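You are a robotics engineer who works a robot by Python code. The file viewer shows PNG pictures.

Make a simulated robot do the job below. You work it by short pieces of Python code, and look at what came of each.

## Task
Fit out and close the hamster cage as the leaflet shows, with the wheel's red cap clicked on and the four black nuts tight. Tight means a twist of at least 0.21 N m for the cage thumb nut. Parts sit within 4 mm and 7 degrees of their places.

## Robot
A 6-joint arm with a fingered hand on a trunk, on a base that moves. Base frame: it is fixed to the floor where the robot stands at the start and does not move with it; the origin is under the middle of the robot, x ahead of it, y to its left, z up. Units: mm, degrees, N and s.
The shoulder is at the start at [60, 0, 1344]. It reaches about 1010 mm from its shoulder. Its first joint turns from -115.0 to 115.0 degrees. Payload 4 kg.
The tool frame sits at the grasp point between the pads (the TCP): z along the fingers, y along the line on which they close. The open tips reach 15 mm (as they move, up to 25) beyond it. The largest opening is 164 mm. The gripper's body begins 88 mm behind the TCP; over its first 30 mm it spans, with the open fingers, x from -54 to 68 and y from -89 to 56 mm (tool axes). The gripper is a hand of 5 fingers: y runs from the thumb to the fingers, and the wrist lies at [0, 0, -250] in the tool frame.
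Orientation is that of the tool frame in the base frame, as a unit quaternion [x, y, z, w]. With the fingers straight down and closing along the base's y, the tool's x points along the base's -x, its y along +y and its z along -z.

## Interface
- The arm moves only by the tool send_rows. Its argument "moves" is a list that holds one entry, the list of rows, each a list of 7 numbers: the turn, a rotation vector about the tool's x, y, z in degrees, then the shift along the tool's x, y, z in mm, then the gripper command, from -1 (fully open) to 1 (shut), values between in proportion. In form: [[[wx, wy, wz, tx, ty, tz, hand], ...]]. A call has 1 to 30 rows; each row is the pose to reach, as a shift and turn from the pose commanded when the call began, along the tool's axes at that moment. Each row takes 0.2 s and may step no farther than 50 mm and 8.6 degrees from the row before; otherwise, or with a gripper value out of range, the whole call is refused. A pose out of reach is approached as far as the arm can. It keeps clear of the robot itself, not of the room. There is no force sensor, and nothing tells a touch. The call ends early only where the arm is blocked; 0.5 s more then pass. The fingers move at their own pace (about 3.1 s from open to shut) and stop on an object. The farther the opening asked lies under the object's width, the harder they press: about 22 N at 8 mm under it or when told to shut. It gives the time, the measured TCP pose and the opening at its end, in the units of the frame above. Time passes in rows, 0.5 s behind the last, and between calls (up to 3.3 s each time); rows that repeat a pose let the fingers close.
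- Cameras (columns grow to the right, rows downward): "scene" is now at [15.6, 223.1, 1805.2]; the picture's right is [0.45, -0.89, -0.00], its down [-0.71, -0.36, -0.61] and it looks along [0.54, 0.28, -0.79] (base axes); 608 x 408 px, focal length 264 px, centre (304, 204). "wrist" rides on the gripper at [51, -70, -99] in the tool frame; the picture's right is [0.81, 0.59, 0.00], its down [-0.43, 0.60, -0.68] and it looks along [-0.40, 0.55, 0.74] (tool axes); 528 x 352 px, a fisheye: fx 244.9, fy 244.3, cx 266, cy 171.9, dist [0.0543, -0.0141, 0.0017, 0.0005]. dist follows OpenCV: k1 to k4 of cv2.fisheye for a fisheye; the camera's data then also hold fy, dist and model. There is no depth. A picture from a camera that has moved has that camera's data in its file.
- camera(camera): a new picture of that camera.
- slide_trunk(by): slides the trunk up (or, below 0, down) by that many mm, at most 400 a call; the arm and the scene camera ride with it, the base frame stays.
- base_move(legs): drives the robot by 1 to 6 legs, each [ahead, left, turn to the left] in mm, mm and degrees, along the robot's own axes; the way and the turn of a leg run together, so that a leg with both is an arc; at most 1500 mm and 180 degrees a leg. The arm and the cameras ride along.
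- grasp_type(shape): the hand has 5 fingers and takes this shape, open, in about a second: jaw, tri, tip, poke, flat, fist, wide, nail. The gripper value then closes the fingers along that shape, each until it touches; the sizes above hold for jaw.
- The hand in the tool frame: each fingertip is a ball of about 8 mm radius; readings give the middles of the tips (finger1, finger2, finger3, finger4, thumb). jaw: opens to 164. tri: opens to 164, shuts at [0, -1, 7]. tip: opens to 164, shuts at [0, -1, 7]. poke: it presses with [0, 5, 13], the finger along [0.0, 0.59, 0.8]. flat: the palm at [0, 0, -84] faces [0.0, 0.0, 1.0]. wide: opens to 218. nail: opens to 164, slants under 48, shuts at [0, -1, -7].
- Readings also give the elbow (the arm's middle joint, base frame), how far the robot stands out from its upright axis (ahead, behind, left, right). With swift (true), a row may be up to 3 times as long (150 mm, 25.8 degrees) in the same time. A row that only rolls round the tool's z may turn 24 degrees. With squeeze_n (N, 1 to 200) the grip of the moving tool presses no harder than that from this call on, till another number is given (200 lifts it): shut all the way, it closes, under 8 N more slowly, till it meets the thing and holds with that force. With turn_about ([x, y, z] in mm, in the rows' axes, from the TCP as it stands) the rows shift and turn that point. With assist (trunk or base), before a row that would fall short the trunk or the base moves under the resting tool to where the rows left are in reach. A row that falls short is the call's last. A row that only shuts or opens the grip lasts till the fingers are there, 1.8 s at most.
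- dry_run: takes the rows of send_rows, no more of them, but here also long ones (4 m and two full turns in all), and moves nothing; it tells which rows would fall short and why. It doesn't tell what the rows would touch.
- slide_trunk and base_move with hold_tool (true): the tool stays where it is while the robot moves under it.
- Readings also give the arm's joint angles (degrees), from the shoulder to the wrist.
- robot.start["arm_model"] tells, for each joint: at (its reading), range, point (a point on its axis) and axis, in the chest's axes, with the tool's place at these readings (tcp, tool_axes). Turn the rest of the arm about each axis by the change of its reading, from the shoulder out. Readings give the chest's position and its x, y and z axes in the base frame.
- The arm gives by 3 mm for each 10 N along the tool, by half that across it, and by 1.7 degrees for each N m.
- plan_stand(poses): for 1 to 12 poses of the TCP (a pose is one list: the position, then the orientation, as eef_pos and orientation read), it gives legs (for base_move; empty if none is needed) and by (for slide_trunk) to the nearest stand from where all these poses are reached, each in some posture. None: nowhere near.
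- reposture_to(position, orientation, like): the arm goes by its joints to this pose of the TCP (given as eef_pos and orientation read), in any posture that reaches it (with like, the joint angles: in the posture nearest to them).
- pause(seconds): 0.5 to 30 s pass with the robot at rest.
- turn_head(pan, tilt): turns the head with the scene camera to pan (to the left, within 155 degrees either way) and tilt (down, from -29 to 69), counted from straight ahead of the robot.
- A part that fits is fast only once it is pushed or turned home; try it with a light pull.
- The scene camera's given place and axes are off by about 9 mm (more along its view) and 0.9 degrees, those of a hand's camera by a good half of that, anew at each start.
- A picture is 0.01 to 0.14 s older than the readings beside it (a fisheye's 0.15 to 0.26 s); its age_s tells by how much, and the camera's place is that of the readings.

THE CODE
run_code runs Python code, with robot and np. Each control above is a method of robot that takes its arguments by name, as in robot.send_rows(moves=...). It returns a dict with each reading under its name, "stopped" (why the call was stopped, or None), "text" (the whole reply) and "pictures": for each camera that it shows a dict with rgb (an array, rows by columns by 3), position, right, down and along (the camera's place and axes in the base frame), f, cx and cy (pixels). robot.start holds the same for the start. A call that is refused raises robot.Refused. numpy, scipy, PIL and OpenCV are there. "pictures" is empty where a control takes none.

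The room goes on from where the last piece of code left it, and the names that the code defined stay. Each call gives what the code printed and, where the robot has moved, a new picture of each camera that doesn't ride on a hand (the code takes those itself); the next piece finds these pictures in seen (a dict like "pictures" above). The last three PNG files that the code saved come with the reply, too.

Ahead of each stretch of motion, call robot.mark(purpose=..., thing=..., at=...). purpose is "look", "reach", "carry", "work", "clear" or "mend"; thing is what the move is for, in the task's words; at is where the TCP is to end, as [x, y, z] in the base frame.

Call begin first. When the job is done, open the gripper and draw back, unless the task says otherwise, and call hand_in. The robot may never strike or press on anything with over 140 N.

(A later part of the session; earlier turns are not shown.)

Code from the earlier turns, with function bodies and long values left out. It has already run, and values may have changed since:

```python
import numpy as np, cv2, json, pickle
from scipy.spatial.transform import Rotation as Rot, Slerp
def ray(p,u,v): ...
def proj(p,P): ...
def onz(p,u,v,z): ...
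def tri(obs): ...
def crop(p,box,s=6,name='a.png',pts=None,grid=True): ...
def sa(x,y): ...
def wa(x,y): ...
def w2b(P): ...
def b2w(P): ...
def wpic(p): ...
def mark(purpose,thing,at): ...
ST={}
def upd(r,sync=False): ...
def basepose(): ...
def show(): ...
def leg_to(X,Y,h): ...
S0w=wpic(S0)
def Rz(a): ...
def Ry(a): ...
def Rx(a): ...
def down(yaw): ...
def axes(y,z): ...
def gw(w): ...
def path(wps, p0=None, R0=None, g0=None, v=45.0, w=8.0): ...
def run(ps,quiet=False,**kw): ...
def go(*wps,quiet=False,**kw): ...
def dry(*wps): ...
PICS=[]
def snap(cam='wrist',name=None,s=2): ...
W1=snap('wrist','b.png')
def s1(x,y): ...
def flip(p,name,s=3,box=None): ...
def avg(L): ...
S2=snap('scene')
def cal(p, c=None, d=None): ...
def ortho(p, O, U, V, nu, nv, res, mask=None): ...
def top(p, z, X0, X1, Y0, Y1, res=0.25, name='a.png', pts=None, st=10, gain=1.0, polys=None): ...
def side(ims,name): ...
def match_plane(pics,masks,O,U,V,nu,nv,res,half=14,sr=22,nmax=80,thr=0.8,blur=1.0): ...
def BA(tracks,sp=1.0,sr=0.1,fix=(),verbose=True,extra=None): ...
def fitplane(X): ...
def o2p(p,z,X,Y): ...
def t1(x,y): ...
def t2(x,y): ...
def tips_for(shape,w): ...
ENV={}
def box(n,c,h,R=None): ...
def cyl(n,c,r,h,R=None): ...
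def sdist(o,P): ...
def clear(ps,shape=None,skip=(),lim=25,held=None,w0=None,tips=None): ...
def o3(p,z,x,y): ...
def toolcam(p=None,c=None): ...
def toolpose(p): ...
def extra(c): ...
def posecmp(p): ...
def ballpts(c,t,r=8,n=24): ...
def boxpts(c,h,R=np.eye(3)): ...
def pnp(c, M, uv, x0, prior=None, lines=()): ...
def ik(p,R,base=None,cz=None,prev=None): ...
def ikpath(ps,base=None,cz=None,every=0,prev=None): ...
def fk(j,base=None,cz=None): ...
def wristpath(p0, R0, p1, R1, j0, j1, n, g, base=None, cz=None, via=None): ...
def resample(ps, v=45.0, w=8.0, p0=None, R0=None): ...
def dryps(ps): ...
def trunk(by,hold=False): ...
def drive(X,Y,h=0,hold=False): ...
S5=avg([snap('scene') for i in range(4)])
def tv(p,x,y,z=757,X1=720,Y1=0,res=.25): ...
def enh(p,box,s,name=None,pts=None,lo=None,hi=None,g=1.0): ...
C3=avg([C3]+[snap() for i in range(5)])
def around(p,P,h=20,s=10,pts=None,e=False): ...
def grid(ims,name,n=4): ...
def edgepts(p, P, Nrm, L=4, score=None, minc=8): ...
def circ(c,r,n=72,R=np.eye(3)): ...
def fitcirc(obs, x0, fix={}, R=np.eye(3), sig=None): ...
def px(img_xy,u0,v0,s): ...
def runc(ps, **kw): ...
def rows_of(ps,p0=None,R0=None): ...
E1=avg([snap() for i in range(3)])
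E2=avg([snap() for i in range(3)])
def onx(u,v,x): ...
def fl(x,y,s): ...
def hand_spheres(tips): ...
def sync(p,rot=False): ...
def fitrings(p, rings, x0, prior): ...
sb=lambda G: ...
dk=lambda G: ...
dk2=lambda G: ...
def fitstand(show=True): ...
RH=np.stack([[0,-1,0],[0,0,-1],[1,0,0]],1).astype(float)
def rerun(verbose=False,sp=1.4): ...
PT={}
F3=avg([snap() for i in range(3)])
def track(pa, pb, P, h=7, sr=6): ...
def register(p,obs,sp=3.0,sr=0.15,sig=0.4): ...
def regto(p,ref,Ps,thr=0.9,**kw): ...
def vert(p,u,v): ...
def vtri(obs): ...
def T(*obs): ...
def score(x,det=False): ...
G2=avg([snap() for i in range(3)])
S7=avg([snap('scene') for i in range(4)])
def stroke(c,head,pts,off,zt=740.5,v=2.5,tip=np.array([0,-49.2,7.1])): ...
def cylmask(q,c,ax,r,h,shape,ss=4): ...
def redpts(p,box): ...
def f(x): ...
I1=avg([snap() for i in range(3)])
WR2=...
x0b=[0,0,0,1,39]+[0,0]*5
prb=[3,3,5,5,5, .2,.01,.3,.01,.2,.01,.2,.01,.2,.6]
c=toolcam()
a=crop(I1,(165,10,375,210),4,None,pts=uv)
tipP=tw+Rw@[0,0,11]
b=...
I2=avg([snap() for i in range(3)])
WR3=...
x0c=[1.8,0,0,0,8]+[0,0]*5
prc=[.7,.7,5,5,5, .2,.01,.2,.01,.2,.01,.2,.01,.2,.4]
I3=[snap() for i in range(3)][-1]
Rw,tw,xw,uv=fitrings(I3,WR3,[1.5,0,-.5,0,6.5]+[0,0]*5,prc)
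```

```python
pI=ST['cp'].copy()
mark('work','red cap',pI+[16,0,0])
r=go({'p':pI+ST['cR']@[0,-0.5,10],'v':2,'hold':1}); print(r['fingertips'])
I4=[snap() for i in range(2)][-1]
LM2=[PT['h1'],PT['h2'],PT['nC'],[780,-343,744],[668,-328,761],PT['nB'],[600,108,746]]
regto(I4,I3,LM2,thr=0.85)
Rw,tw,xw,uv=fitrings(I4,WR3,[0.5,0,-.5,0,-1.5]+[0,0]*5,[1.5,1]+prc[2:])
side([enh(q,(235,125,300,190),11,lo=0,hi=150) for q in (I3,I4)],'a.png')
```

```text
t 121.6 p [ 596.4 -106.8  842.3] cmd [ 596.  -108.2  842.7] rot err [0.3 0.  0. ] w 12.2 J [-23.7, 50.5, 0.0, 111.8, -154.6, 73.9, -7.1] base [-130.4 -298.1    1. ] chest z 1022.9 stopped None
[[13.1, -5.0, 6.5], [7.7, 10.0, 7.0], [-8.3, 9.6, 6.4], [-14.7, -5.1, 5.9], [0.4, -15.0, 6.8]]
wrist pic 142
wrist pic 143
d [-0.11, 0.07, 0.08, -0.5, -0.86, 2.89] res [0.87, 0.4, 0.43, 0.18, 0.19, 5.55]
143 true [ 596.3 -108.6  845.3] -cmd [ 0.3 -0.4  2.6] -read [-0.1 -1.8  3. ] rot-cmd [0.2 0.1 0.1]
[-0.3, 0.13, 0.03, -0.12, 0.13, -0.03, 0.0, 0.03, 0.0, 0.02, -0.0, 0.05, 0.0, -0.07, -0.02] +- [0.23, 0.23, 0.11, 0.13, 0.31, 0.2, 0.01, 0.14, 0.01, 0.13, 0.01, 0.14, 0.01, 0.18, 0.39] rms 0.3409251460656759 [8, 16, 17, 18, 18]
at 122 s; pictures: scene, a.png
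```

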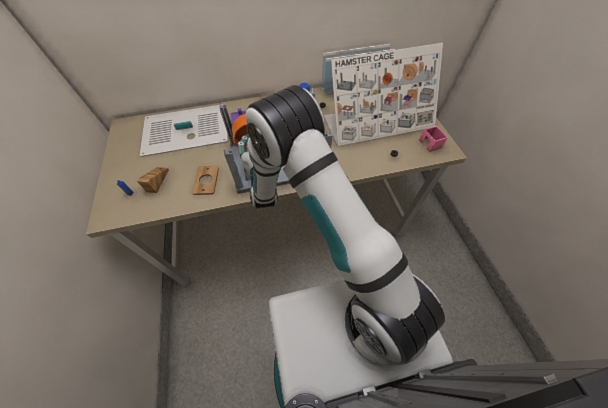

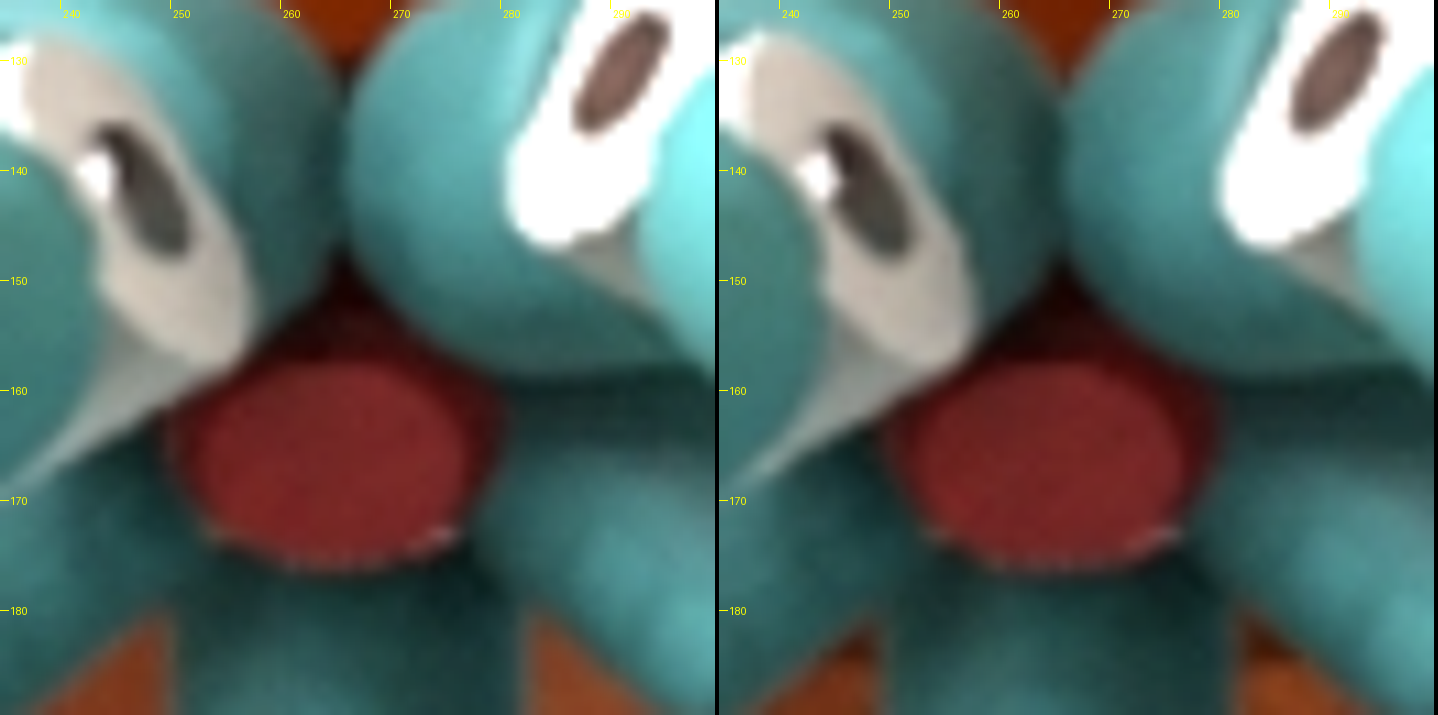

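```python
r=go({'p':pI+ST['cR']@[0,-0.8,16],'v':1.5,'hold':1}); print(r['fingertips'])
I5=[snap() for i in range(2)][-1]
LM2=LM2[:5]
regto(I5,I4,LM2,thr=0.85)
Rw,tw,xw,uv=fitrings(I5,WR3,[-0.5,0,0,0,-1.5]+[0,0]*5,[1.5,1]+prc[2:])
side([enh(q,(235,125,300,190),11,lo=0,hi=150) for q in (I4,I5)],'a.png')
```

```text
t 122.9 p [ 597.7 -108.2  843. ] cmd [ 602.  -108.2  843. ] rot err [0.2 0.1 0.2] w 12.9 J [-23.4, 50.7, 0.0, 111.2, -154.9, 73.4, -7.2] base [-130.5 -298.     1. ] chest z 1023.5 stopped None
[[13.1, -5.0, 6.5], [7.7, 10.0, 7.0], [-8.3, 9.6, 6.4], [-14.7, -5.1, 5.9], [0.4, -15.0, 6.8]]
wrist pic 144
wrist pic 145
d [0.02, 0.01, 0.04, -0.88, 0.77, 2.3] res [0.21, 1.43, 0.38, 0.23, 0.55]
145 true [ 598.9 -109.3  846.9] -cmd [-3.1 -1.1  3.9] -read [ 1.1 -1.1  3.9] rot-cmd [0.3 0.1 0.1]
[-1.89, 0.24, -0.39, -1.07, -0.71, -0.01, 0.0, 0.05, 0.0, -0.09, -0.0, 0.06, 0.0, -0.03, 0.04] +- [0.23, 0.22, 0.11, 0.12, 0.31, 0.2, 0.01, 0.15, 0.01, 0.13, 0.01, 0.14, 0.01, 0.17, 0.4] rms 0.2984351473979395 [8, 16, 16, 18, 18]
at 123 s; pictures: scene, a.png
```

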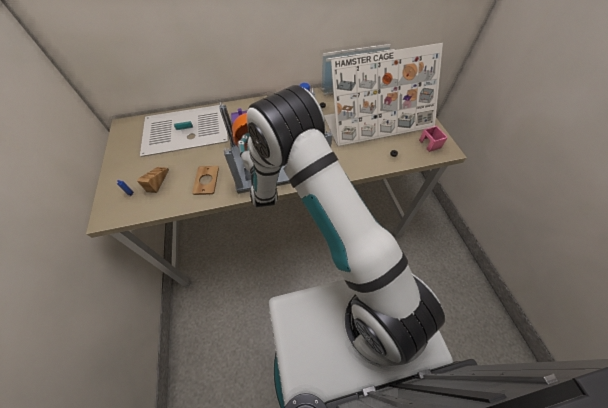

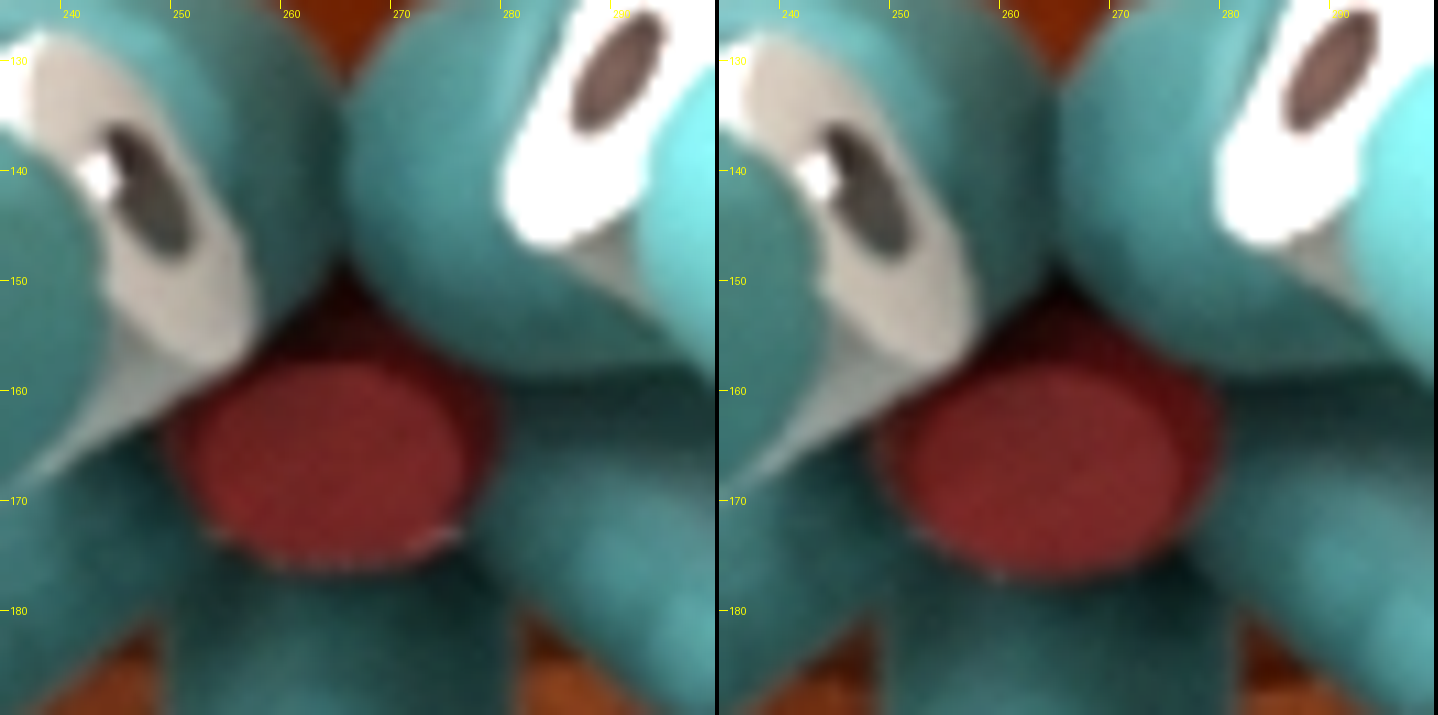

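```python
r=go({'p':pI+ST['cR']@[0,-1.5,20],'v':1.4,'hold':2}); print(r['fingertips'])
I6=[snap() for i in range(2)][-1]
regto(I6,I5,LM2,thr=0.85)
Rw,tw,xw,uv=fitrings(I6,WR3,[-2,0,0,-1,-1.]+[0,0]*5,[1.5,1]+prc[2:])
side([enh(q,(235,125,300,190),11,lo=0,hi=150) for q in (I5,I6)],'a.png')
```

```text
t 124.0 p [ 601.1 -108.6  843.5] cmd [ 606.  -108.2  843.7] rot err [0.1 0.1 0.1] w 12.8 J [-23.3, 50.8, 0.0, 110.9, -155.0, 73.2, -7.3] base [-130.5 -298.1    1. ] chest z 1023.4 stopped None
[[13.1, -5.0, 6.5], [7.7, 10.0, 7.0], [-8.3, 9.6, 6.4], [-14.7, -5.1, 5.9], [0.4, -15.0, 6.8]]
wrist pic 146
wrist pic 147
d [0.04, 0.01, 0.06, -2.11, -0.68, 2.95] res [0.26, 0.76, 0.08, 0.49, 0.07]
147 true [ 600.  -109.3  847.2] -cmd [-6.  -1.1  3.5] -read [-1.1 -0.6  3.7] rot-cmd [0.2 0.1 0.1]
[-1.74, 0.0, -0.31, -0.56, -0.97, -0.03, 0.0, 0.07, 0.0, -0.04, -0.0, 0.04, 0.0, -0.03, -0.02] +- [0.22, 0.21, 0.11, 0.12, 0.29, 0.2, 0.01, 0.15, 0.01, 0.13, 0.01, 0.14, 0.01, 0.17, 0.39] rms 0.3053317902120597 [8, 16, 16, 18, 18]
at 124 s; pictures: scene, a.png
```

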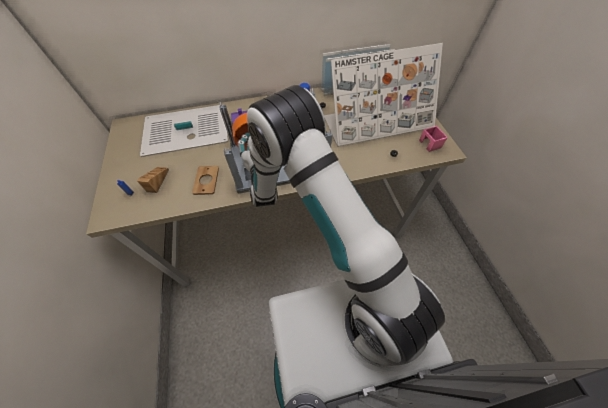

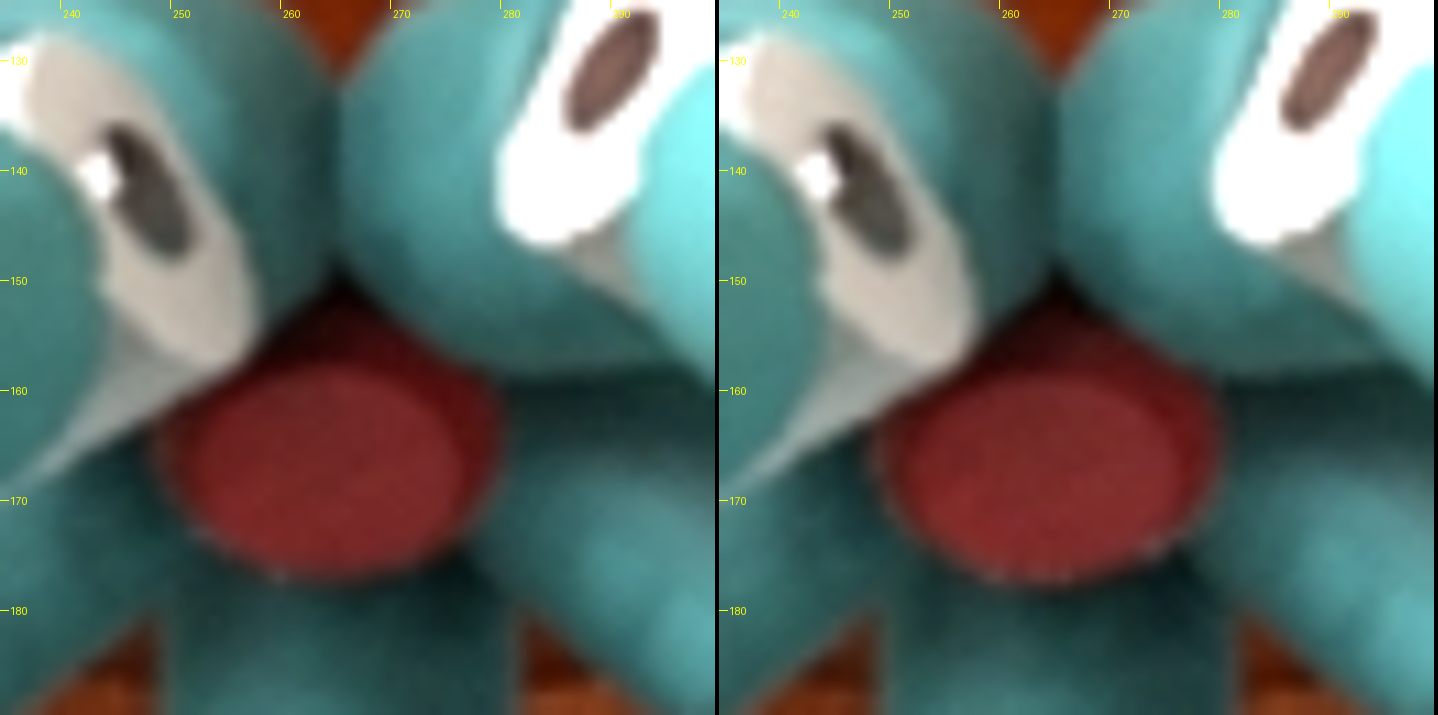

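```python
mark('work','red cap',pI+[4,0,0])
r=go({'p':pI+ST['cR']@[0,0,4],'v':3,'hold':2}); print(r['fingertips'])
I7=[snap() for i in range(2)][-1]
regto(I7,I4,LM2,thr=0.85)
Rw,tw,xw,uv=fitrings(I7,WR3,[1,0,0,0,0.5]+[0,0]*5,[1.5,1]+prc[2:])
side([enh(q,(235,125,300,190),11,lo=0,hi=150) for q in (I6,I7)],'a.png')
```

```text
t 125.8 p [ 590.5 -109.1  843.4] cmd [ 590.  -108.2  842.2] rot err [0.3 0.1 0.1] w 12.5 J [-23.9, 50.2, 0.0, 112.9, -154.5, 74.5, -6.8] base [-130.5 -298.     1. ] chest z 1022.5 stopped None
[[13.1, -5.0, 6.5], [7.7, 10.0, 7.0], [-8.7, 10.7, 6.7], [-13.8, -4.6, 6.3], [-0.5, -14.7, 6.3]]
wrist pic 148
wrist pic 149
d [-0.03, 0.0, 0.05, -0.66, -1.24, 2.1] res [0.05, 0.16, 0.01, 0.11]
149 true [ 590.3 -109.7  845. ] -cmd [ 0.3 -1.5  2.8] -read [-0.2 -0.6  1.6] rot-cmd [0.3 0.2 0.1]
[1.4, -0.06, 0.1, 0.92, 4.23, -0.02, 0.0, 0.04, 0.0, -0.02, -0.0, 0.02, -0.0, -0.02, -0.04] +- [0.21, 0.22, 0.1, 0.12, 0.3, 0.2, 0.01, 0.14, 0.01, 0.13, 0.01, 0.13, 0.01, 0.17, 0.39] rms 0.29819176764053407 [8, 16, 16, 18, 18]
at 126 s; pictures: scene, a.png
```

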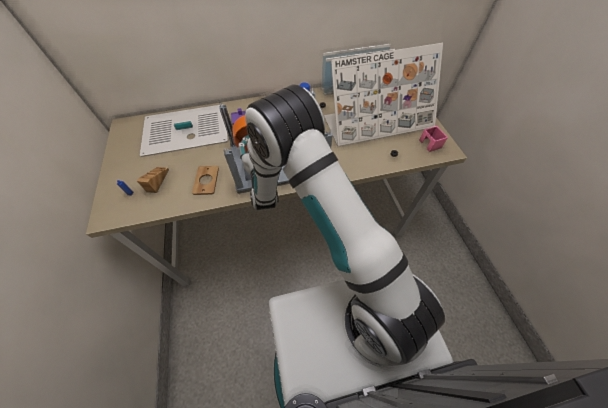

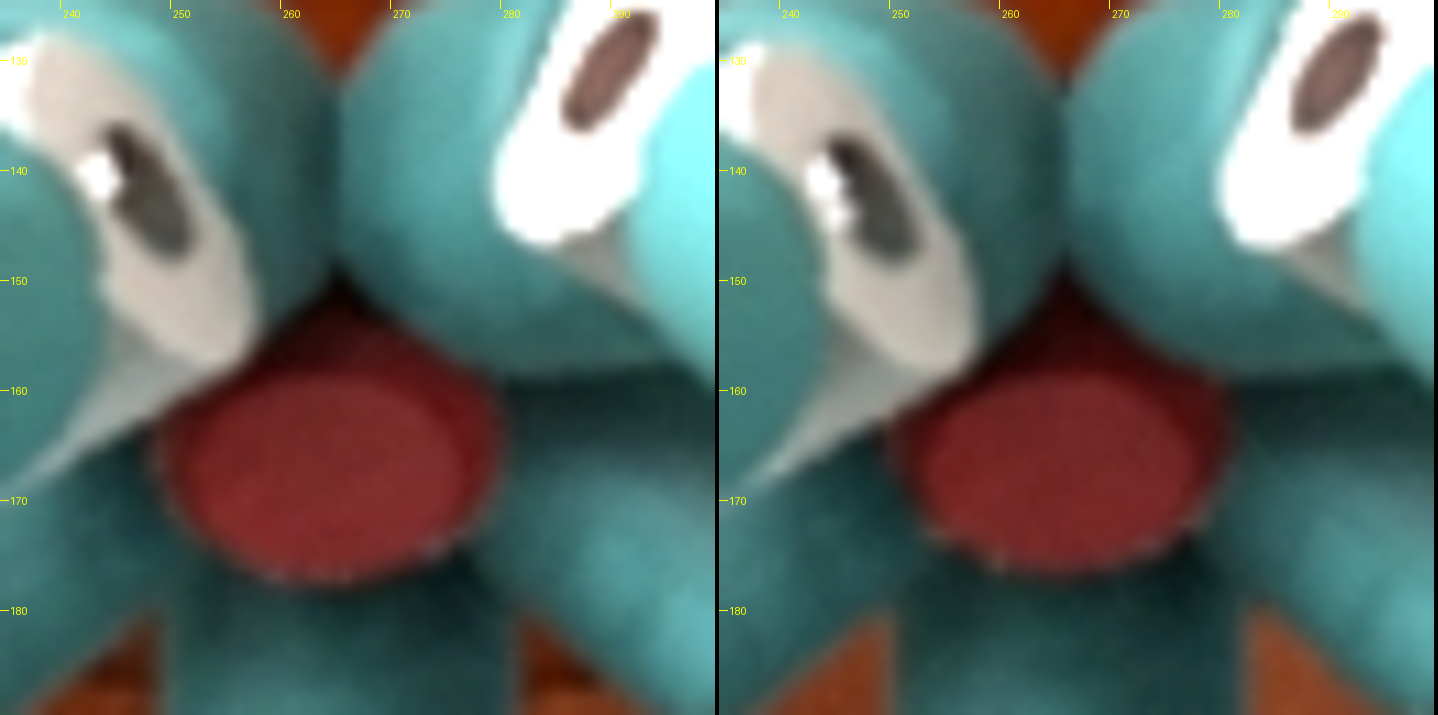

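```python
mark('mend','red cap',pI+[20,0,0])
RI=ST['cR']@Rx(-0.8)
r=go({'p':pI+RH@[0.3,0.6,-3],'R':RI,'v':4,'hold':1})
I8=[snap() for i in range(2)][-1]; regto(I8,I7,LM2,thr=0.85)
Rw,tw,xw,uv=fitrings(I8,WR3,[2,0,0,0,10]+[0,0]*5,[1.5,1]+prc[2:]); print('tip',tw+Rw@[0,-0.3,10.2])
side([enh(q,(235,105,300,190),11,lo=0,hi=150) for q in (I3,I8)],'a.png')
```

```text
t 126.8 p [ 582.4 -108.   841.7] cmd [ 583.  -108.5  841.6] rot err [ 0.4 -0.1 -0.1] w 12.5 J [-24.3, 49.5, 0.0, 114.1, -154.1, 74.6, -6.6] base [-130.4 -298.1    1. ] chest z 1022.5 stopped None
wrist pic 150
wrist pic 151
d [-0.02, -0.0, 0.05, -0.61, -0.16, 1.39] res [0.07, 0.03, 0.19, 0.15]
151 true [ 583.6 -109.6  844.7] -cmd [ 0.6 -1.1  3.1] -read [ 1.2 -1.6  3. ] rot-cmd [ 0.4 -0.2  0.1]
[1.95, 0.0, -0.27, 0.63, 10.87, -0.01, 0.0, 0.05, 0.0, -0.09, -0.0, 0.04, 0.0, 0.0, 0.02] +- [0.23, 0.23, 0.1, 0.13, 0.33, 0.2, 0.01, 0.14, 0.01, 0.13, 0.01, 0.14, 0.01, 0.17, 0.39] rms 0.27994374936992755 [8, 16, 16, 18, 18]
tip [-0.3 -0.  21.1]
at 127 s; pictures: scene, a.png
```

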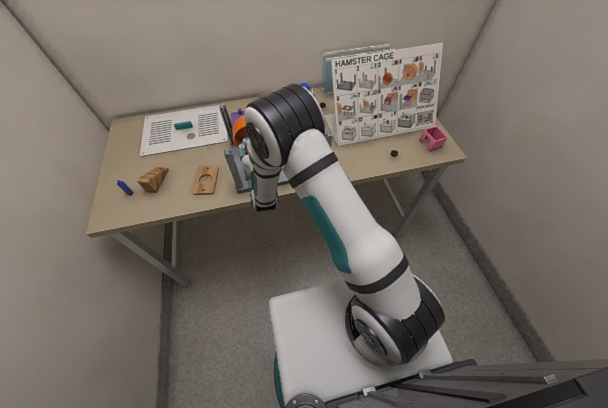

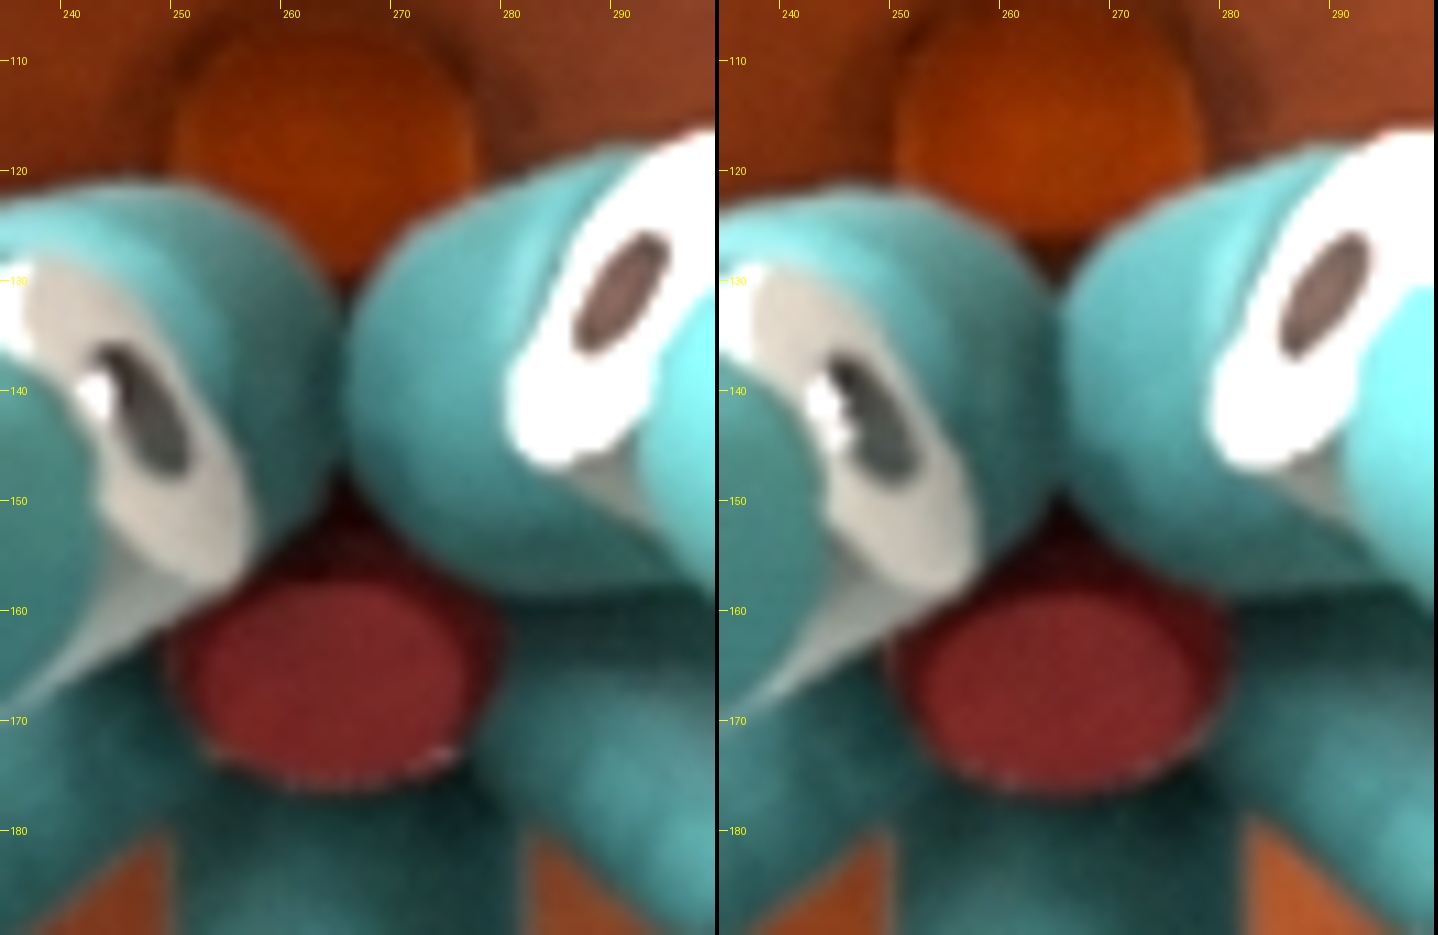

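```python
def meas(ref,z0,t0):
    p=[snap() for i in range(2)][-1]; regto(p,ref,LM2,thr=0.85)
    Rw,tw,xw,uv=fitrings(p,WR3,[t0,0,0,0,z0]+[0,0]*5,[1.5,1]+prc[2:]); t,R=toolpose(p)
    print('>> cmd',round(ST['cp'][0],1),'hand',round(t[0],1),'hub',np.round(t+R@(tw+Rw@[0,0,17.2]),1).tolist(),'rim z',round(tw[2],2),'tilt',round(xw[0],2)); return p
mark('work','red cap',pI+[24,0,0])
r=go({'p':pI+RH@[0.1,0.5,7],'v':3},{'p':pI+RH@[0.1,-1.5,19],'v':2,'hold':1})
I9=meas(I8,-1,-1)
r=go({'p':pI+RH@[0.1,-2.0,24],'v':1.7,'hold':2}); print(r['fingertips'])
I10=meas(I9,-1,-1)
side([enh(q,(235,125,300,190),8,lo=0,hi=150) for q in (I8,I9,I10)],'a.png')
```

```text
t 129.4 p [ 601.7 -107.6  844.9] cmd [ 605.  -108.3  843.7] rot err [ 0.2 -0.1  0.1] w 12.9 J [-23.3, 50.4, 0.0, 110.9, -154.8, 72.4, -7.4] base [-130.5 -298.1    1. ] chest z 1024.0 stopped None
wrist pic 152
wrist pic 153
d [0.01, 0.03, -0.06, -1.24, 0.06, 1.79] res [0.23, 0.32, 0.53, 0.16]
153 true [ 602.8 -109.1  847.6] -cmd [-2.2 -0.8  3.9] -read [ 1.1 -1.5  2.7] rot-cmd [ 0.3 -0.2 -0.1]
[-1.99, 0.14, 0.02, -0.34, -0.65, -0.02, 0.0, 0.06, 0.0, -0.1, -0.0, 0.09, 0.0, -0.02, -0.02] +- [0.22, 0.23, 0.11, 0.13, 0.31, 0.2, 0.01, 0.15, 0.01, 0.14, 0.01, 0.14, 0.01, 0.17, 0.39] rms 0.3365997141680223 [8, 16, 17, 18, 18]
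>> cmd 605.0 hand 602.8 hub [619.3, -109.2, 847.2] rim z -0.65 tilt -1.99
t 130.5 p [ 604.3 -108.7  845.3] cmd [ 610.  -108.3  844.2] rot err [ 0.2 -0.1  0.1] w 13.1 J [-23.1, 50.5, 0.0, 110.6, -155.1, 72.1, -7.5] base [-130.5 -298.     1. ] chest z 1024.0 stopped None
[[13.1, -5.0, 6.5], [6.8, 9.3, 7.2], [-7.9, 10.2, 5.8], [-14.1, -5.1, 6.3], [-0.5, -14.7, 6.3]]
wrist pic 154
wrist pic 155
d [0.02, -0.0, -0.02, -0.76, 0.7, 3.47] res [0.19, 0.72, 0.06, 0.05, 0.29]
155 true [ 603.7 -109.3  848.3] -cmd [-6.3 -1.   4.1] -read [-0.6 -0.6  3. ] rot-cmd [ 0.3 -0.2  0. ]
[-2.68, 0.24, -0.02, -0.58, -0.94, -0.0, 0.0, 0.02, 0.0, -0.06, -0.0, 0.04, 0.0, -0.02, 0.08] +- [0.23, 0.21, 0.1, 0.12, 0.29, 0.2, 0.01, 0.14, 0.01, 0.13, 0.01, 0.13, 0.01, 0.17, 0.41] rms 0.31529209704225547 [8, 16, 16, 18, 18]
>> cmd 610.0 hand 603.7 hub [620.0, -109.3, 847.9] rim z -0.94 tilt -2.68
at 131 s; pictures: scene, a.png
```

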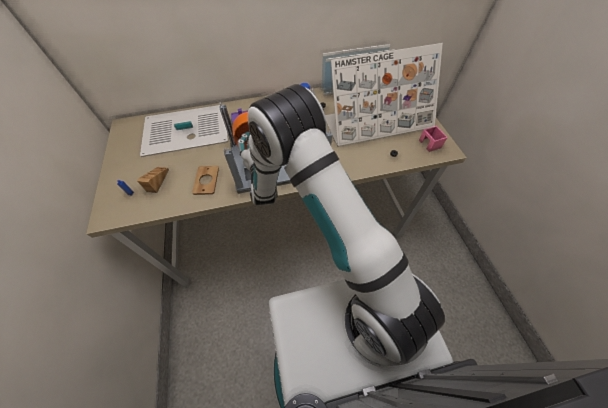

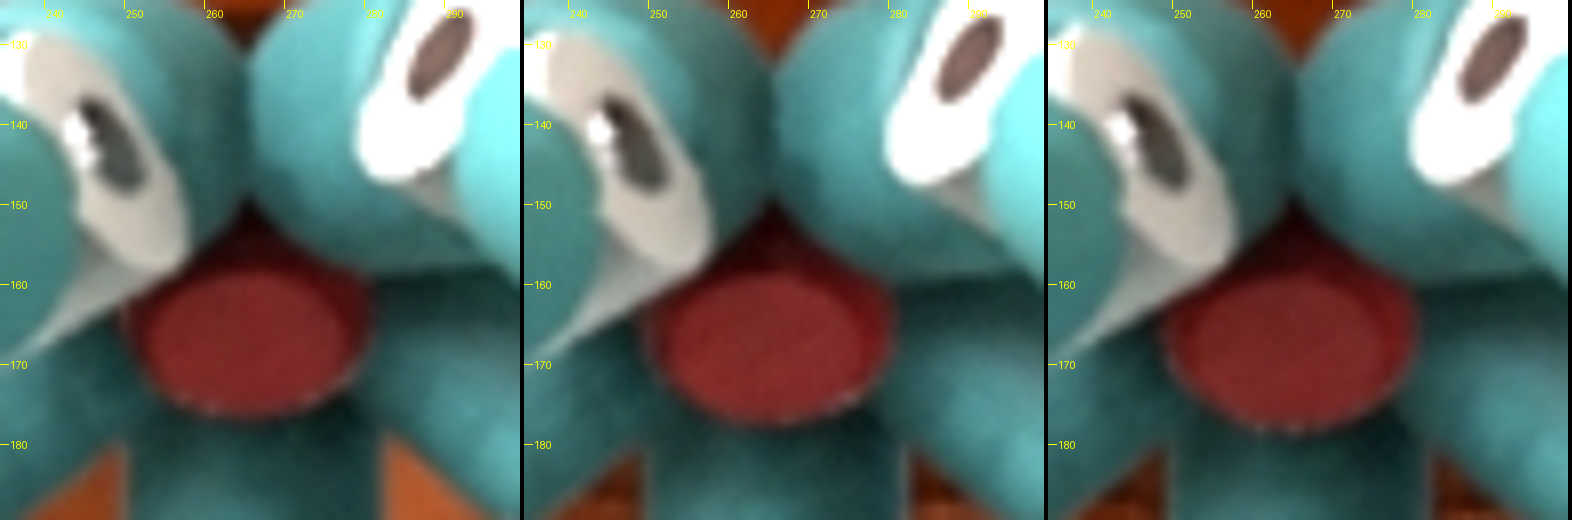

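```python
r=go({'p':pI+RH@[0.1,0.0,13],'v':4},{'p':pI+RH@[0.1,0.5,9.6],'v':1.8,'hold':2}); print(r['fingertips'])
I11=meas(I4,0,1.5)
side([enh(q,(235,125,300,190),8,lo=0,hi=150) for q in (I8,I10,I11)],'a.png')
```

```text
t 132.1 p [ 595.7 -107.8  842.7] cmd [ 595.6 -108.3  841.7] rot err [ 0.4 -0.2  0.2] w 13.3 J [-23.7, 50.4, 0.0, 111.8, -154.6, 73.2, -7.1] base [-130.4 -298.1    1. ] chest z 1023.6 stopped None
[[13.1, -5.0, 6.5], [6.8, 9.3, 7.2], [-7.9, 10.2, 5.8], [-14.1, -5.1, 6.3], [-0.5, -14.7, 6.3]]
wrist pic 156
wrist pic 157
d [-0.02, 0.01, 0.0, -0.39, -1.07, 2.53] res [0.04, 0.11, 0.25, 0.35, 0.14]
157 true [ 597.3 -108.8  845.1] -cmd [ 1.7 -0.5  3.4] -read [ 1.7 -1.   2.4] rot-cmd [ 0.3 -0.2  0.1]
[0.87, 0.11, -0.13, -0.28, -0.6, 0.01, -0.0, -0.0, 0.0, 0.02, 0.0, -0.05, -0.0, 0.03, 0.02] +- [0.21, 0.21, 0.1, 0.12, 0.3, 0.2, 0.01, 0.14, 0.01, 0.13, 0.01, 0.13, 0.01, 0.17, 0.39] rms 0.23383221503463078 [8, 16, 16, 18, 18]
>> cmd 595.6 hand 597.3 hub [613.9, -108.7, 845.4] rim z -0.6 tilt 0.87
at 132 s; pictures: scene, a.png
```

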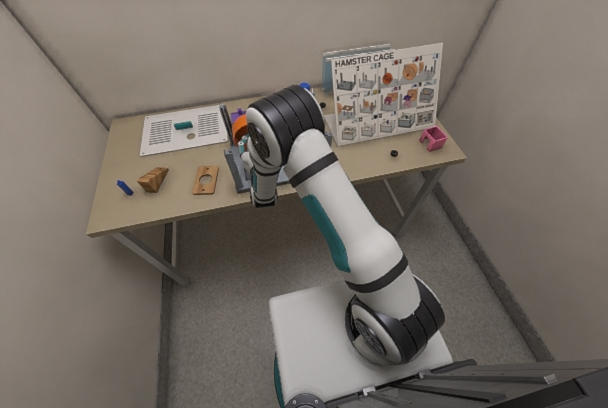

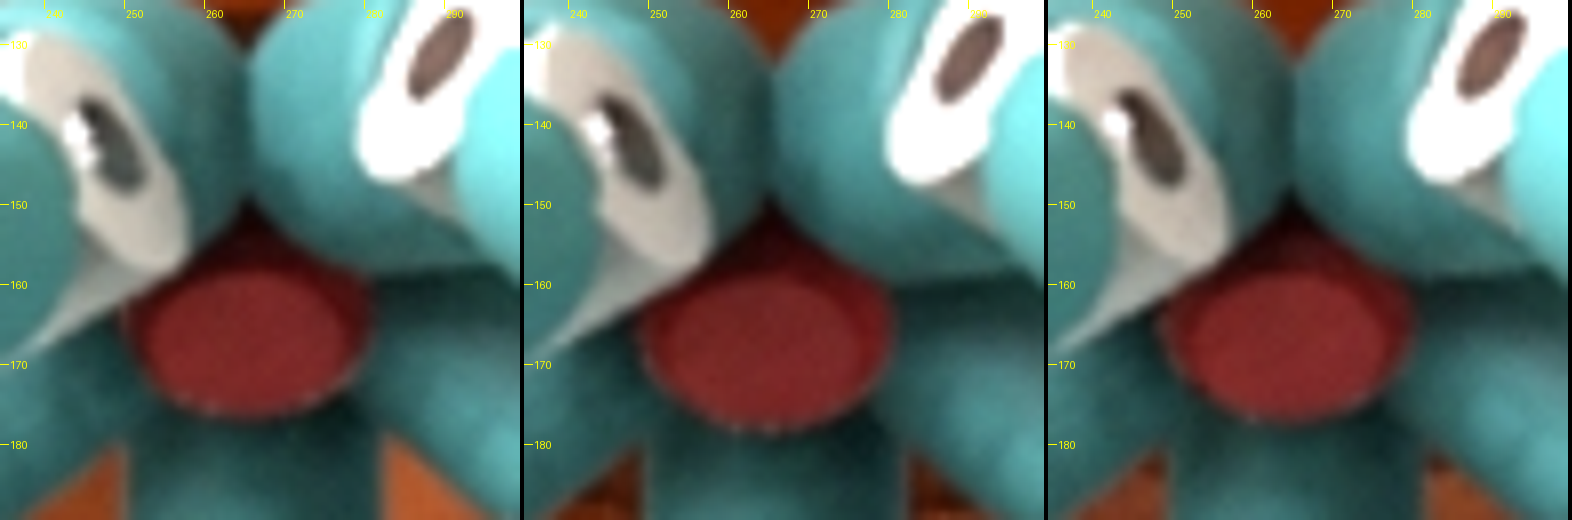

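```python
r=go({'p':pI+RH@[0.1,0.6,8.0],'hold':2}); print(r['fingertips'])
I12=meas(I11,0,1.5)
```

```text
t 132.8 p [ 596.5 -108.2  842.5] cmd [ 594.  -108.3  841.6] rot err [ 0.3 -0.1  0.1] w 13.2 J [-23.7, 50.2, 0.0, 112.1, -154.6, 73.3, -7.1] base [-130.4 -298.1    1. ] chest z 1023.6 stopped None
[[13.1, -5.0, 6.5], [6.8, 9.3, 7.2], [-8.2, 10.0, 7.0], [-14.1, -5.1, 6.3], [-0.5, -14.7, 6.3]]
wrist pic 158
wrist pic 159
d [-0.09, -0.02, 0.08, 0.6, -0.77, 1.48] res [0.49, 1.42, 0.06, 0.08, 0.4]
159 true [ 596.8 -110.1  843.8] -cmd [ 2.8 -1.8  2.2] -read [ 0.3 -1.8  1.3] rot-cmd [ 0.3 -0.1  0.1]
[2.22, -0.05, -0.11, 0.32, -0.48, -0.02, 0.0, 0.09, 0.0, -0.09, -0.0, 0.06, 0.0, -0.03, -0.03] +- [0.21, 0.2, 0.1, 0.13, 0.3, 0.2, 0.01, 0.15, 0.01, 0.14, 0.01, 0.14, 0.01, 0.17, 0.39] rms 0.2426883092154145 [8, 16, 16, 18, 18]
>> cmd 594.0 hand 596.8 hub [613.5, -109.9, 843.9] rim z -0.48 tilt 2.22
at 133 s; pictures: scene
```

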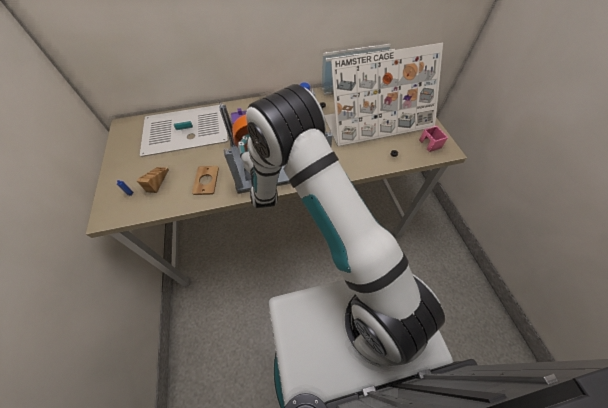

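```python
mark('clear','red cap',[556,-113,925])
r=go({'p':pI+RH@[0.1,0.3,11],'g':gw(40),'hold':2},{'p':[562,-109,845],'v':14},{'p':[556,-113,925],'v':30,'R':RH,'hold':1})
I13=snap(); flip(I13,'a.png',2.5)
G5b=PICS[110]
side([crop(G5b,(20,175,160,305),6,None),crop(E1,(165,205,275,325),6,None)],'b.png')
side([crop(S0w,(360,145,440,215),9,None),crop(S5,(330,60,420,120),9,None)],'c.png')
```

```text
t 135.2 p [ 557.7 -113.7  923.2] cmd [ 556. -113.  925.] rot err [0.3 0.4 0. ] w 40.1 J [-25.2, 35.4, 0.0, 123.2, -152.5, 70.5, -9.5] base [-130.4 -298.1    1. ] chest z 1023.6 stopped None
wrist pic 160
at 135 s; pictures: scene, a.png, b.png, c.png
```

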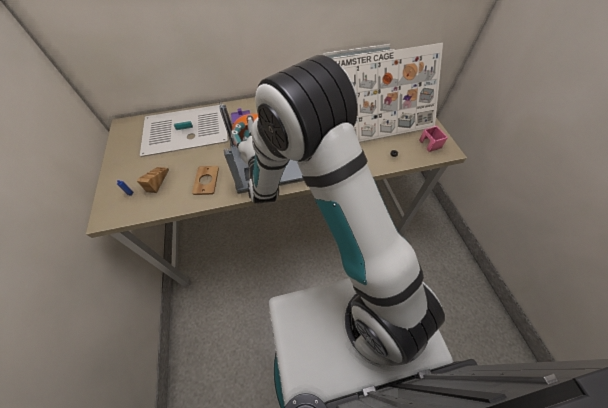

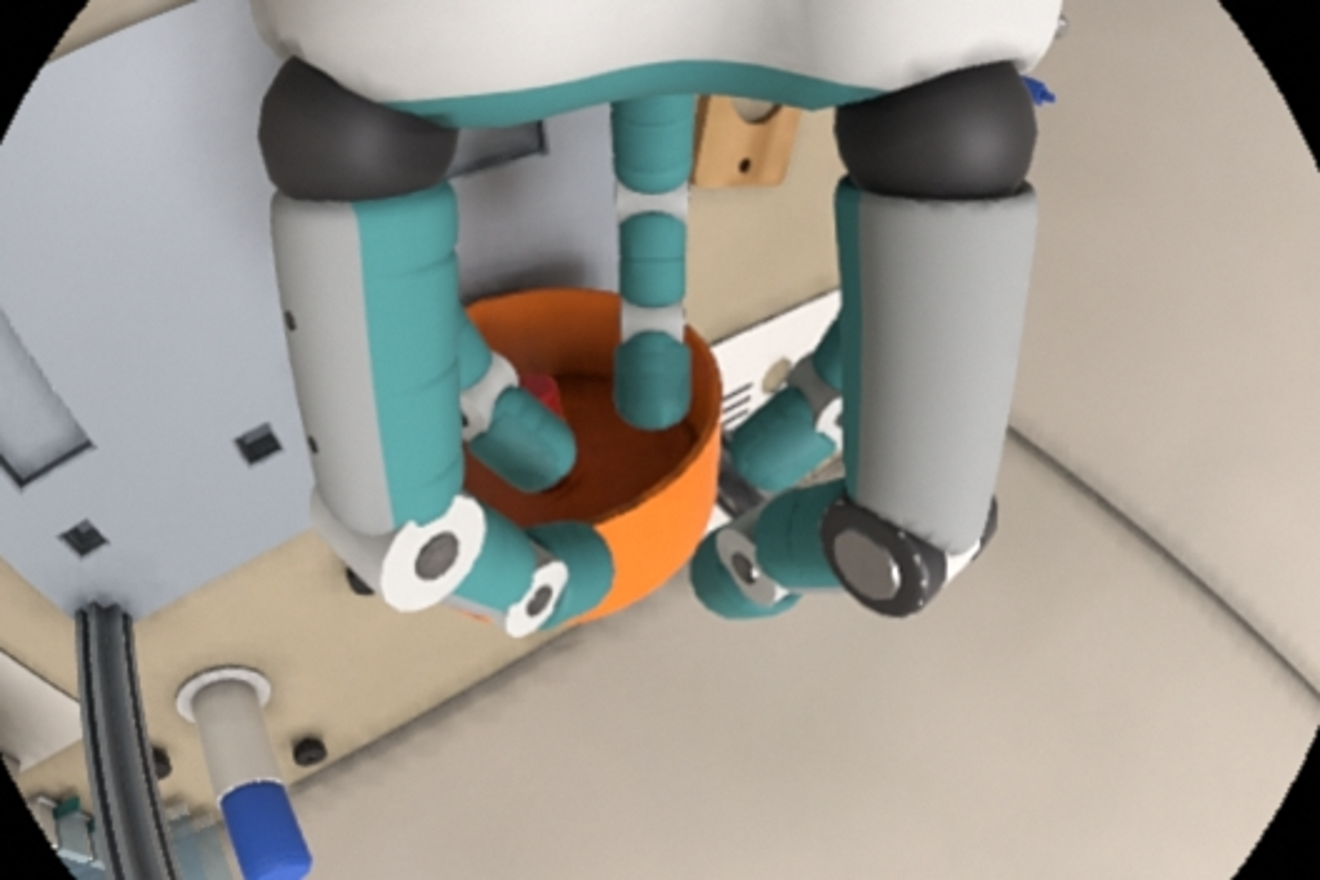

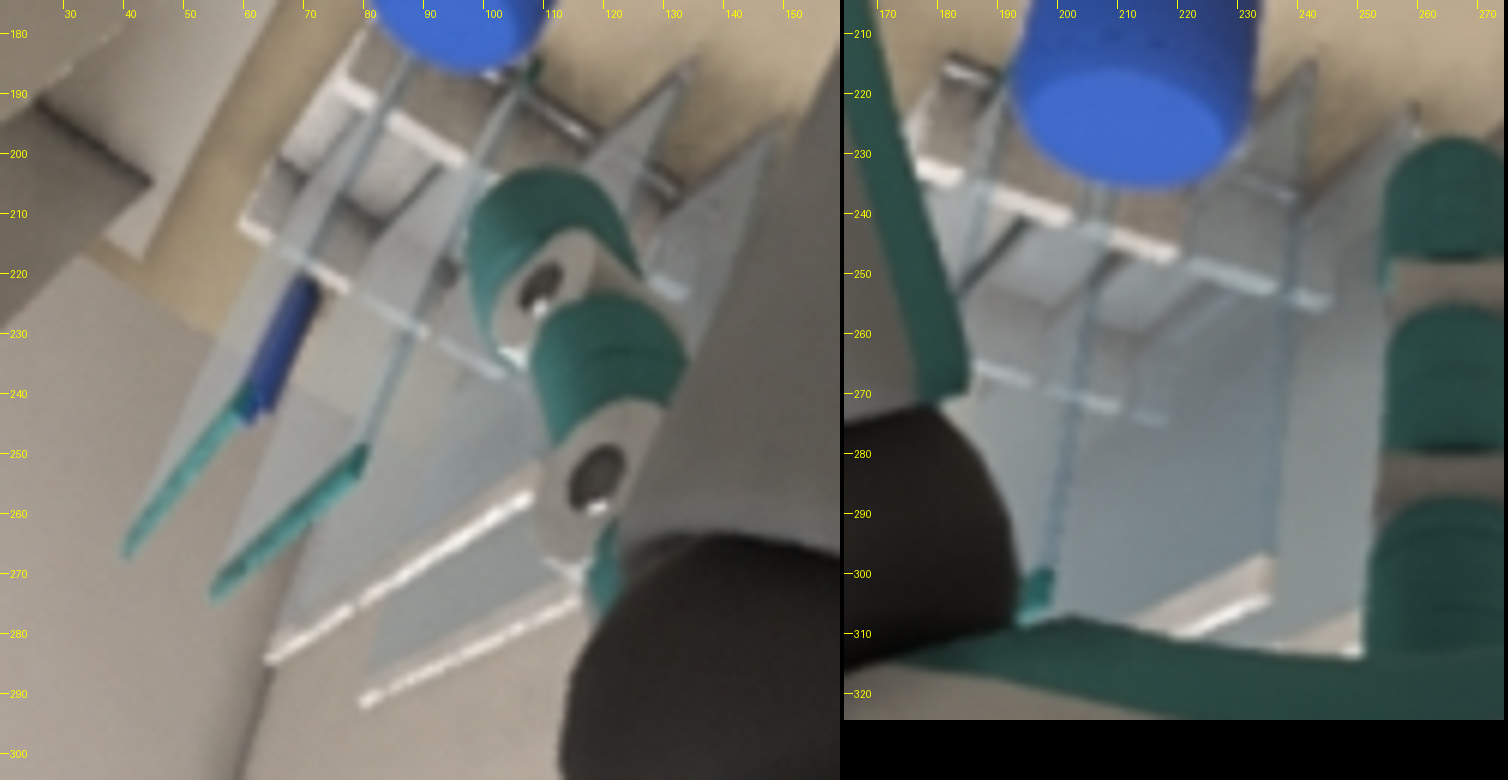

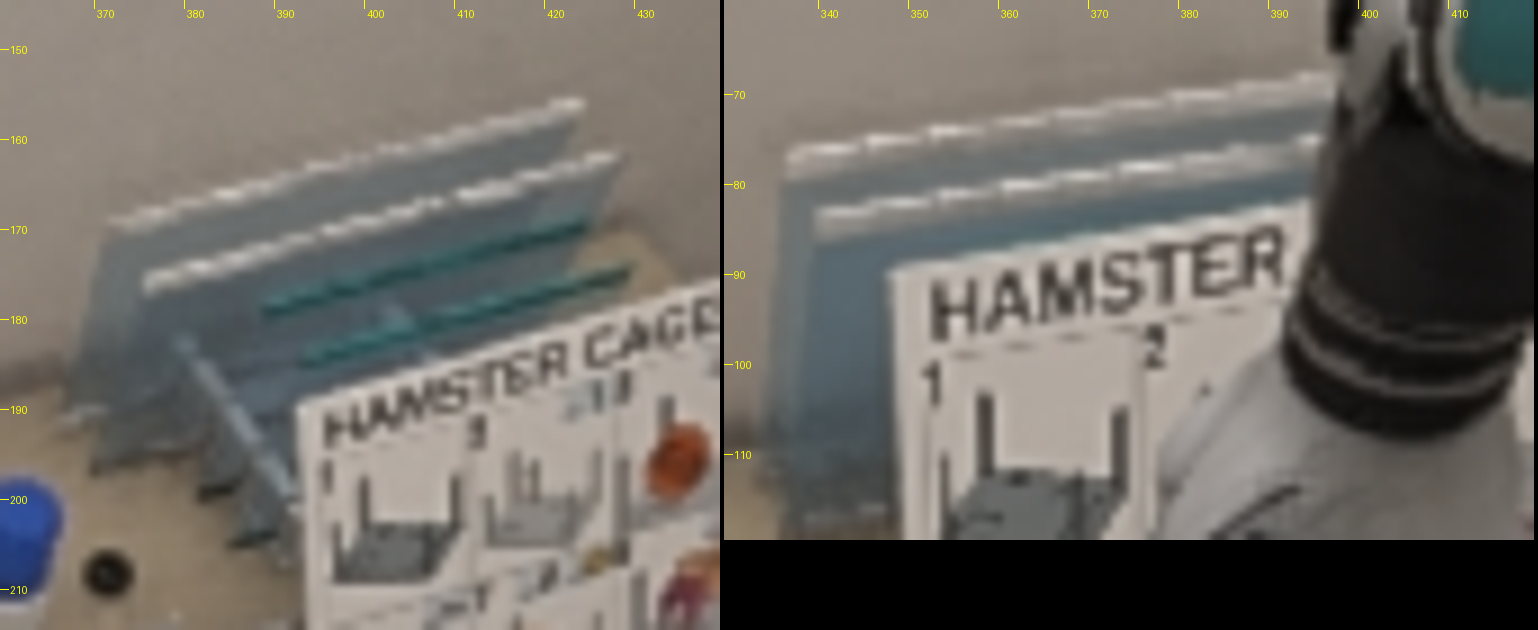

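```python
print('long1 R,L'); a=T((G5b,79.5,291.5),(S0w,424,155.6),(S2,388.3,129.7)); T((S0w,371.5,169.3),(S2,330.7,140),(S5,336.6,76.7))
print('long2 R,L'); T((G5b,63.7,284.7),(S0w,428.3,161.5),(S2,391.7,135.8)); T((S0w,375.6,176),(S2,332.7,146.3),(S5,339.7,83),(E1,235.3,304.5))
print('short1 R,L'); T((G5b,54.7,274),(S0w,424.5,169),(S2,385,143.3)); T((G5b,79.7,252.5),(S0w,388.8,178.3),(S2,345.3,150.3),(E1,198,306))
print('short2 R,L'); T((G5b,39.7,267.3),(S0w,429.5,174)); T((G5b,59.5,243),(S0w,393,184))
print('post2 pin'); T((G5b,61,245),(G2,15.7,297.8)); T((G5b,63.5,240),(G2,17,293))
print('leaflet TL,TR'); T((S0w,392.3,188.9),(S2,337.6,160.3),(S5,347.7,89.3),(W1,*wa(352,377))); T((S0w,476,164.5),(S2,432.3,141.7),(E2,*fl(1287,44,2.8)))
print('post1'); T((S7,120.5,178),(F3,*fl(1296,121,2.8)),(S0w,*sa(195,775)),(C3,*fl(1123,47,2.5)))
```

```text
long1 R,L
[947.8, -747.7, 914.0] err 0.5
[947.5, -453.7, 911.7] err 0.4
long2 R,L
[902.9, -744.4, 915.1] err 0.6
[901.9, -451.0, 914.1] err 0.9
short1 R,L
[865.6, -696.9, 912.7] err 0.4
[866.0, -502.0, 912.2] err 1.4
short2 R,L
[827.0, -695.3, 915.6] err 0.2
[827.2, -500.3, 913.4] err 0.4
post2 pin
[862.1, -764.5, 815.2] err 0.3
[860.9, -748.8, 805.0] err 0.3
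leaflet TL,TR
[736.4, -418.4, 1003.5] err 0.8
[746.4, -840.5, 1003.5] err 0.6
post1
[536.2, 343.1, 815.4] err 0.8
at 135 s; pictures: none, as the robot has not moved
```

```python
del ENV['rack']; cyl('wheel',[620,-108,842],68,24.5,Ry(90)); del ENV['axle']; cyl('capon',[605,-108,842],9,8,Ry(90))
for n,X,Y0,Y1 in [('L1',947.6,-748,-453),('L2',902.5,-745,-451),('S1',866,-697,-502),('S2',827,-696,-500)]: box(n,[X,(Y0+Y1)/2,828],[3,(Y1-Y0)/2,87])
box('rack',[885,-600,768],[80,65,27])
box('leaflet',[666.5,-630,873],[3,212,151],Rz(1.4)@Ry(30)); box('prop1',[690,-520,800],[60,2,60]); box('prop2',[690,-740,800],[60,2,60])
box('post2',[862,-770,778],[8,8,37.5]); box('post1',[536.2,343.1,778],[8,8,37.5])
mark('reach','blue post',[862,-775,805])
p0=ST['cp'];R0=ST['cR']; p1=np.array([545,-300,965.]); R1=down(70)
j0,_=ik(p0,R0); j1,_=ik(p1,R1,prev=[0,0,0,0,60,0]); print(j0,j1)
ps=resample(wristpath(p0,R0,p1,R1,j0,j1,100,gw(60),via=[540,-215,1010]),v=42,w=8); b=clear(ps,lim=40); J=ikpath(ps)
clear(path([{'p':p1+[0,0,200]},{'p':p1+[300,-302,200],'v':10}],p0=p1,R0=R1),lim=60)
```

```text
[ -25.    35.7  123.1 -152.4   71.1   -9.6] [  1.3  32.   76.    0.   72.  -70.3]
rows 18 clear: [('pFL', (16.8, 'palm', 0)), ('pFL2', (24.7, 'palm', 0)), ('wheel', (25.7, 'f3t', 0)), ('pFR', (33.1, 'f1t', 17))]
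margin [ 80.7  45.6  24.5  22.6   9.  101.7] max step [ 3.7  1.7  3.9 10.7  0.1  4.2] last [  1.3  32.   76.    0.   72.  -70.3]
rows 48 clear: []
at 135 s; pictures: none, as the robot has not moved
```

```python
r=runc(ps)
trunk(215)
drive(165,-600,1.0)
def lean(head,ang): return Rot.from_rotvec(np.radians(ang)*np.array([-np.sin(np.radians(head)),np.cos(np.radians(head)),0])).as_matrix()   # top of the hand leans toward heading
R2=lean(-100,17)@down(80)
ps=path([{'p':[850,-770,1070],'R':lean(-100,8)@down(75),'v':40},{'p':[852,-812,930],'R':R2,'v':30,'hold':1}]); b=clear(ps,lim=60); J=ikpath(ps)
```

```text
t 139.2 p [ 546.8 -301.8  964.8] cmd [ 545. -300.  965.] rot err [ 0.  -0.2 -0.1] w 58.3 J [1.1, 31.5, 0.0, 76.4, 0.1, 71.8, -70.4] base [-130.4 -298.1    1. ] chest z 1022.5 stopped None
t 142.3 p [ 546.4 -301.2 1177.7] cmd [ 546.4 -301.2 1177.7] rot err [0. 0. 0.] w 58.3 J [1.1, 31.6, 0.0, 76.5, 0.0, 71.7, -70.4] base [-130.4 -298.1    1. ] chest z 1239.8 stopped None
t 145.2 p [ 837.6 -603.6 1179. ] cmd [ 837.6 -603.6 1179. ] rot err [0. 0. 0.] w 58.3 J [1.1, 31.7, 0.0, 76.3, 0.1, 71.9, -70.4] base [ 156.4 -594.6    0.4] chest z 1237.8 stopped None
rows 11 clear: [('leaflet', (24.4, 'f1p', 8)), ('L2', (39.2, 'f3t', 10))]
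margin [ 86.7  52.5  59.3 145.3  11.   57.3] max step [3.6 4.1 3.  2.1 2.  5.4] last [  25.3   63.    61.3   18.7   61.6 -114.7]
at 145 s; pictures: scene
```

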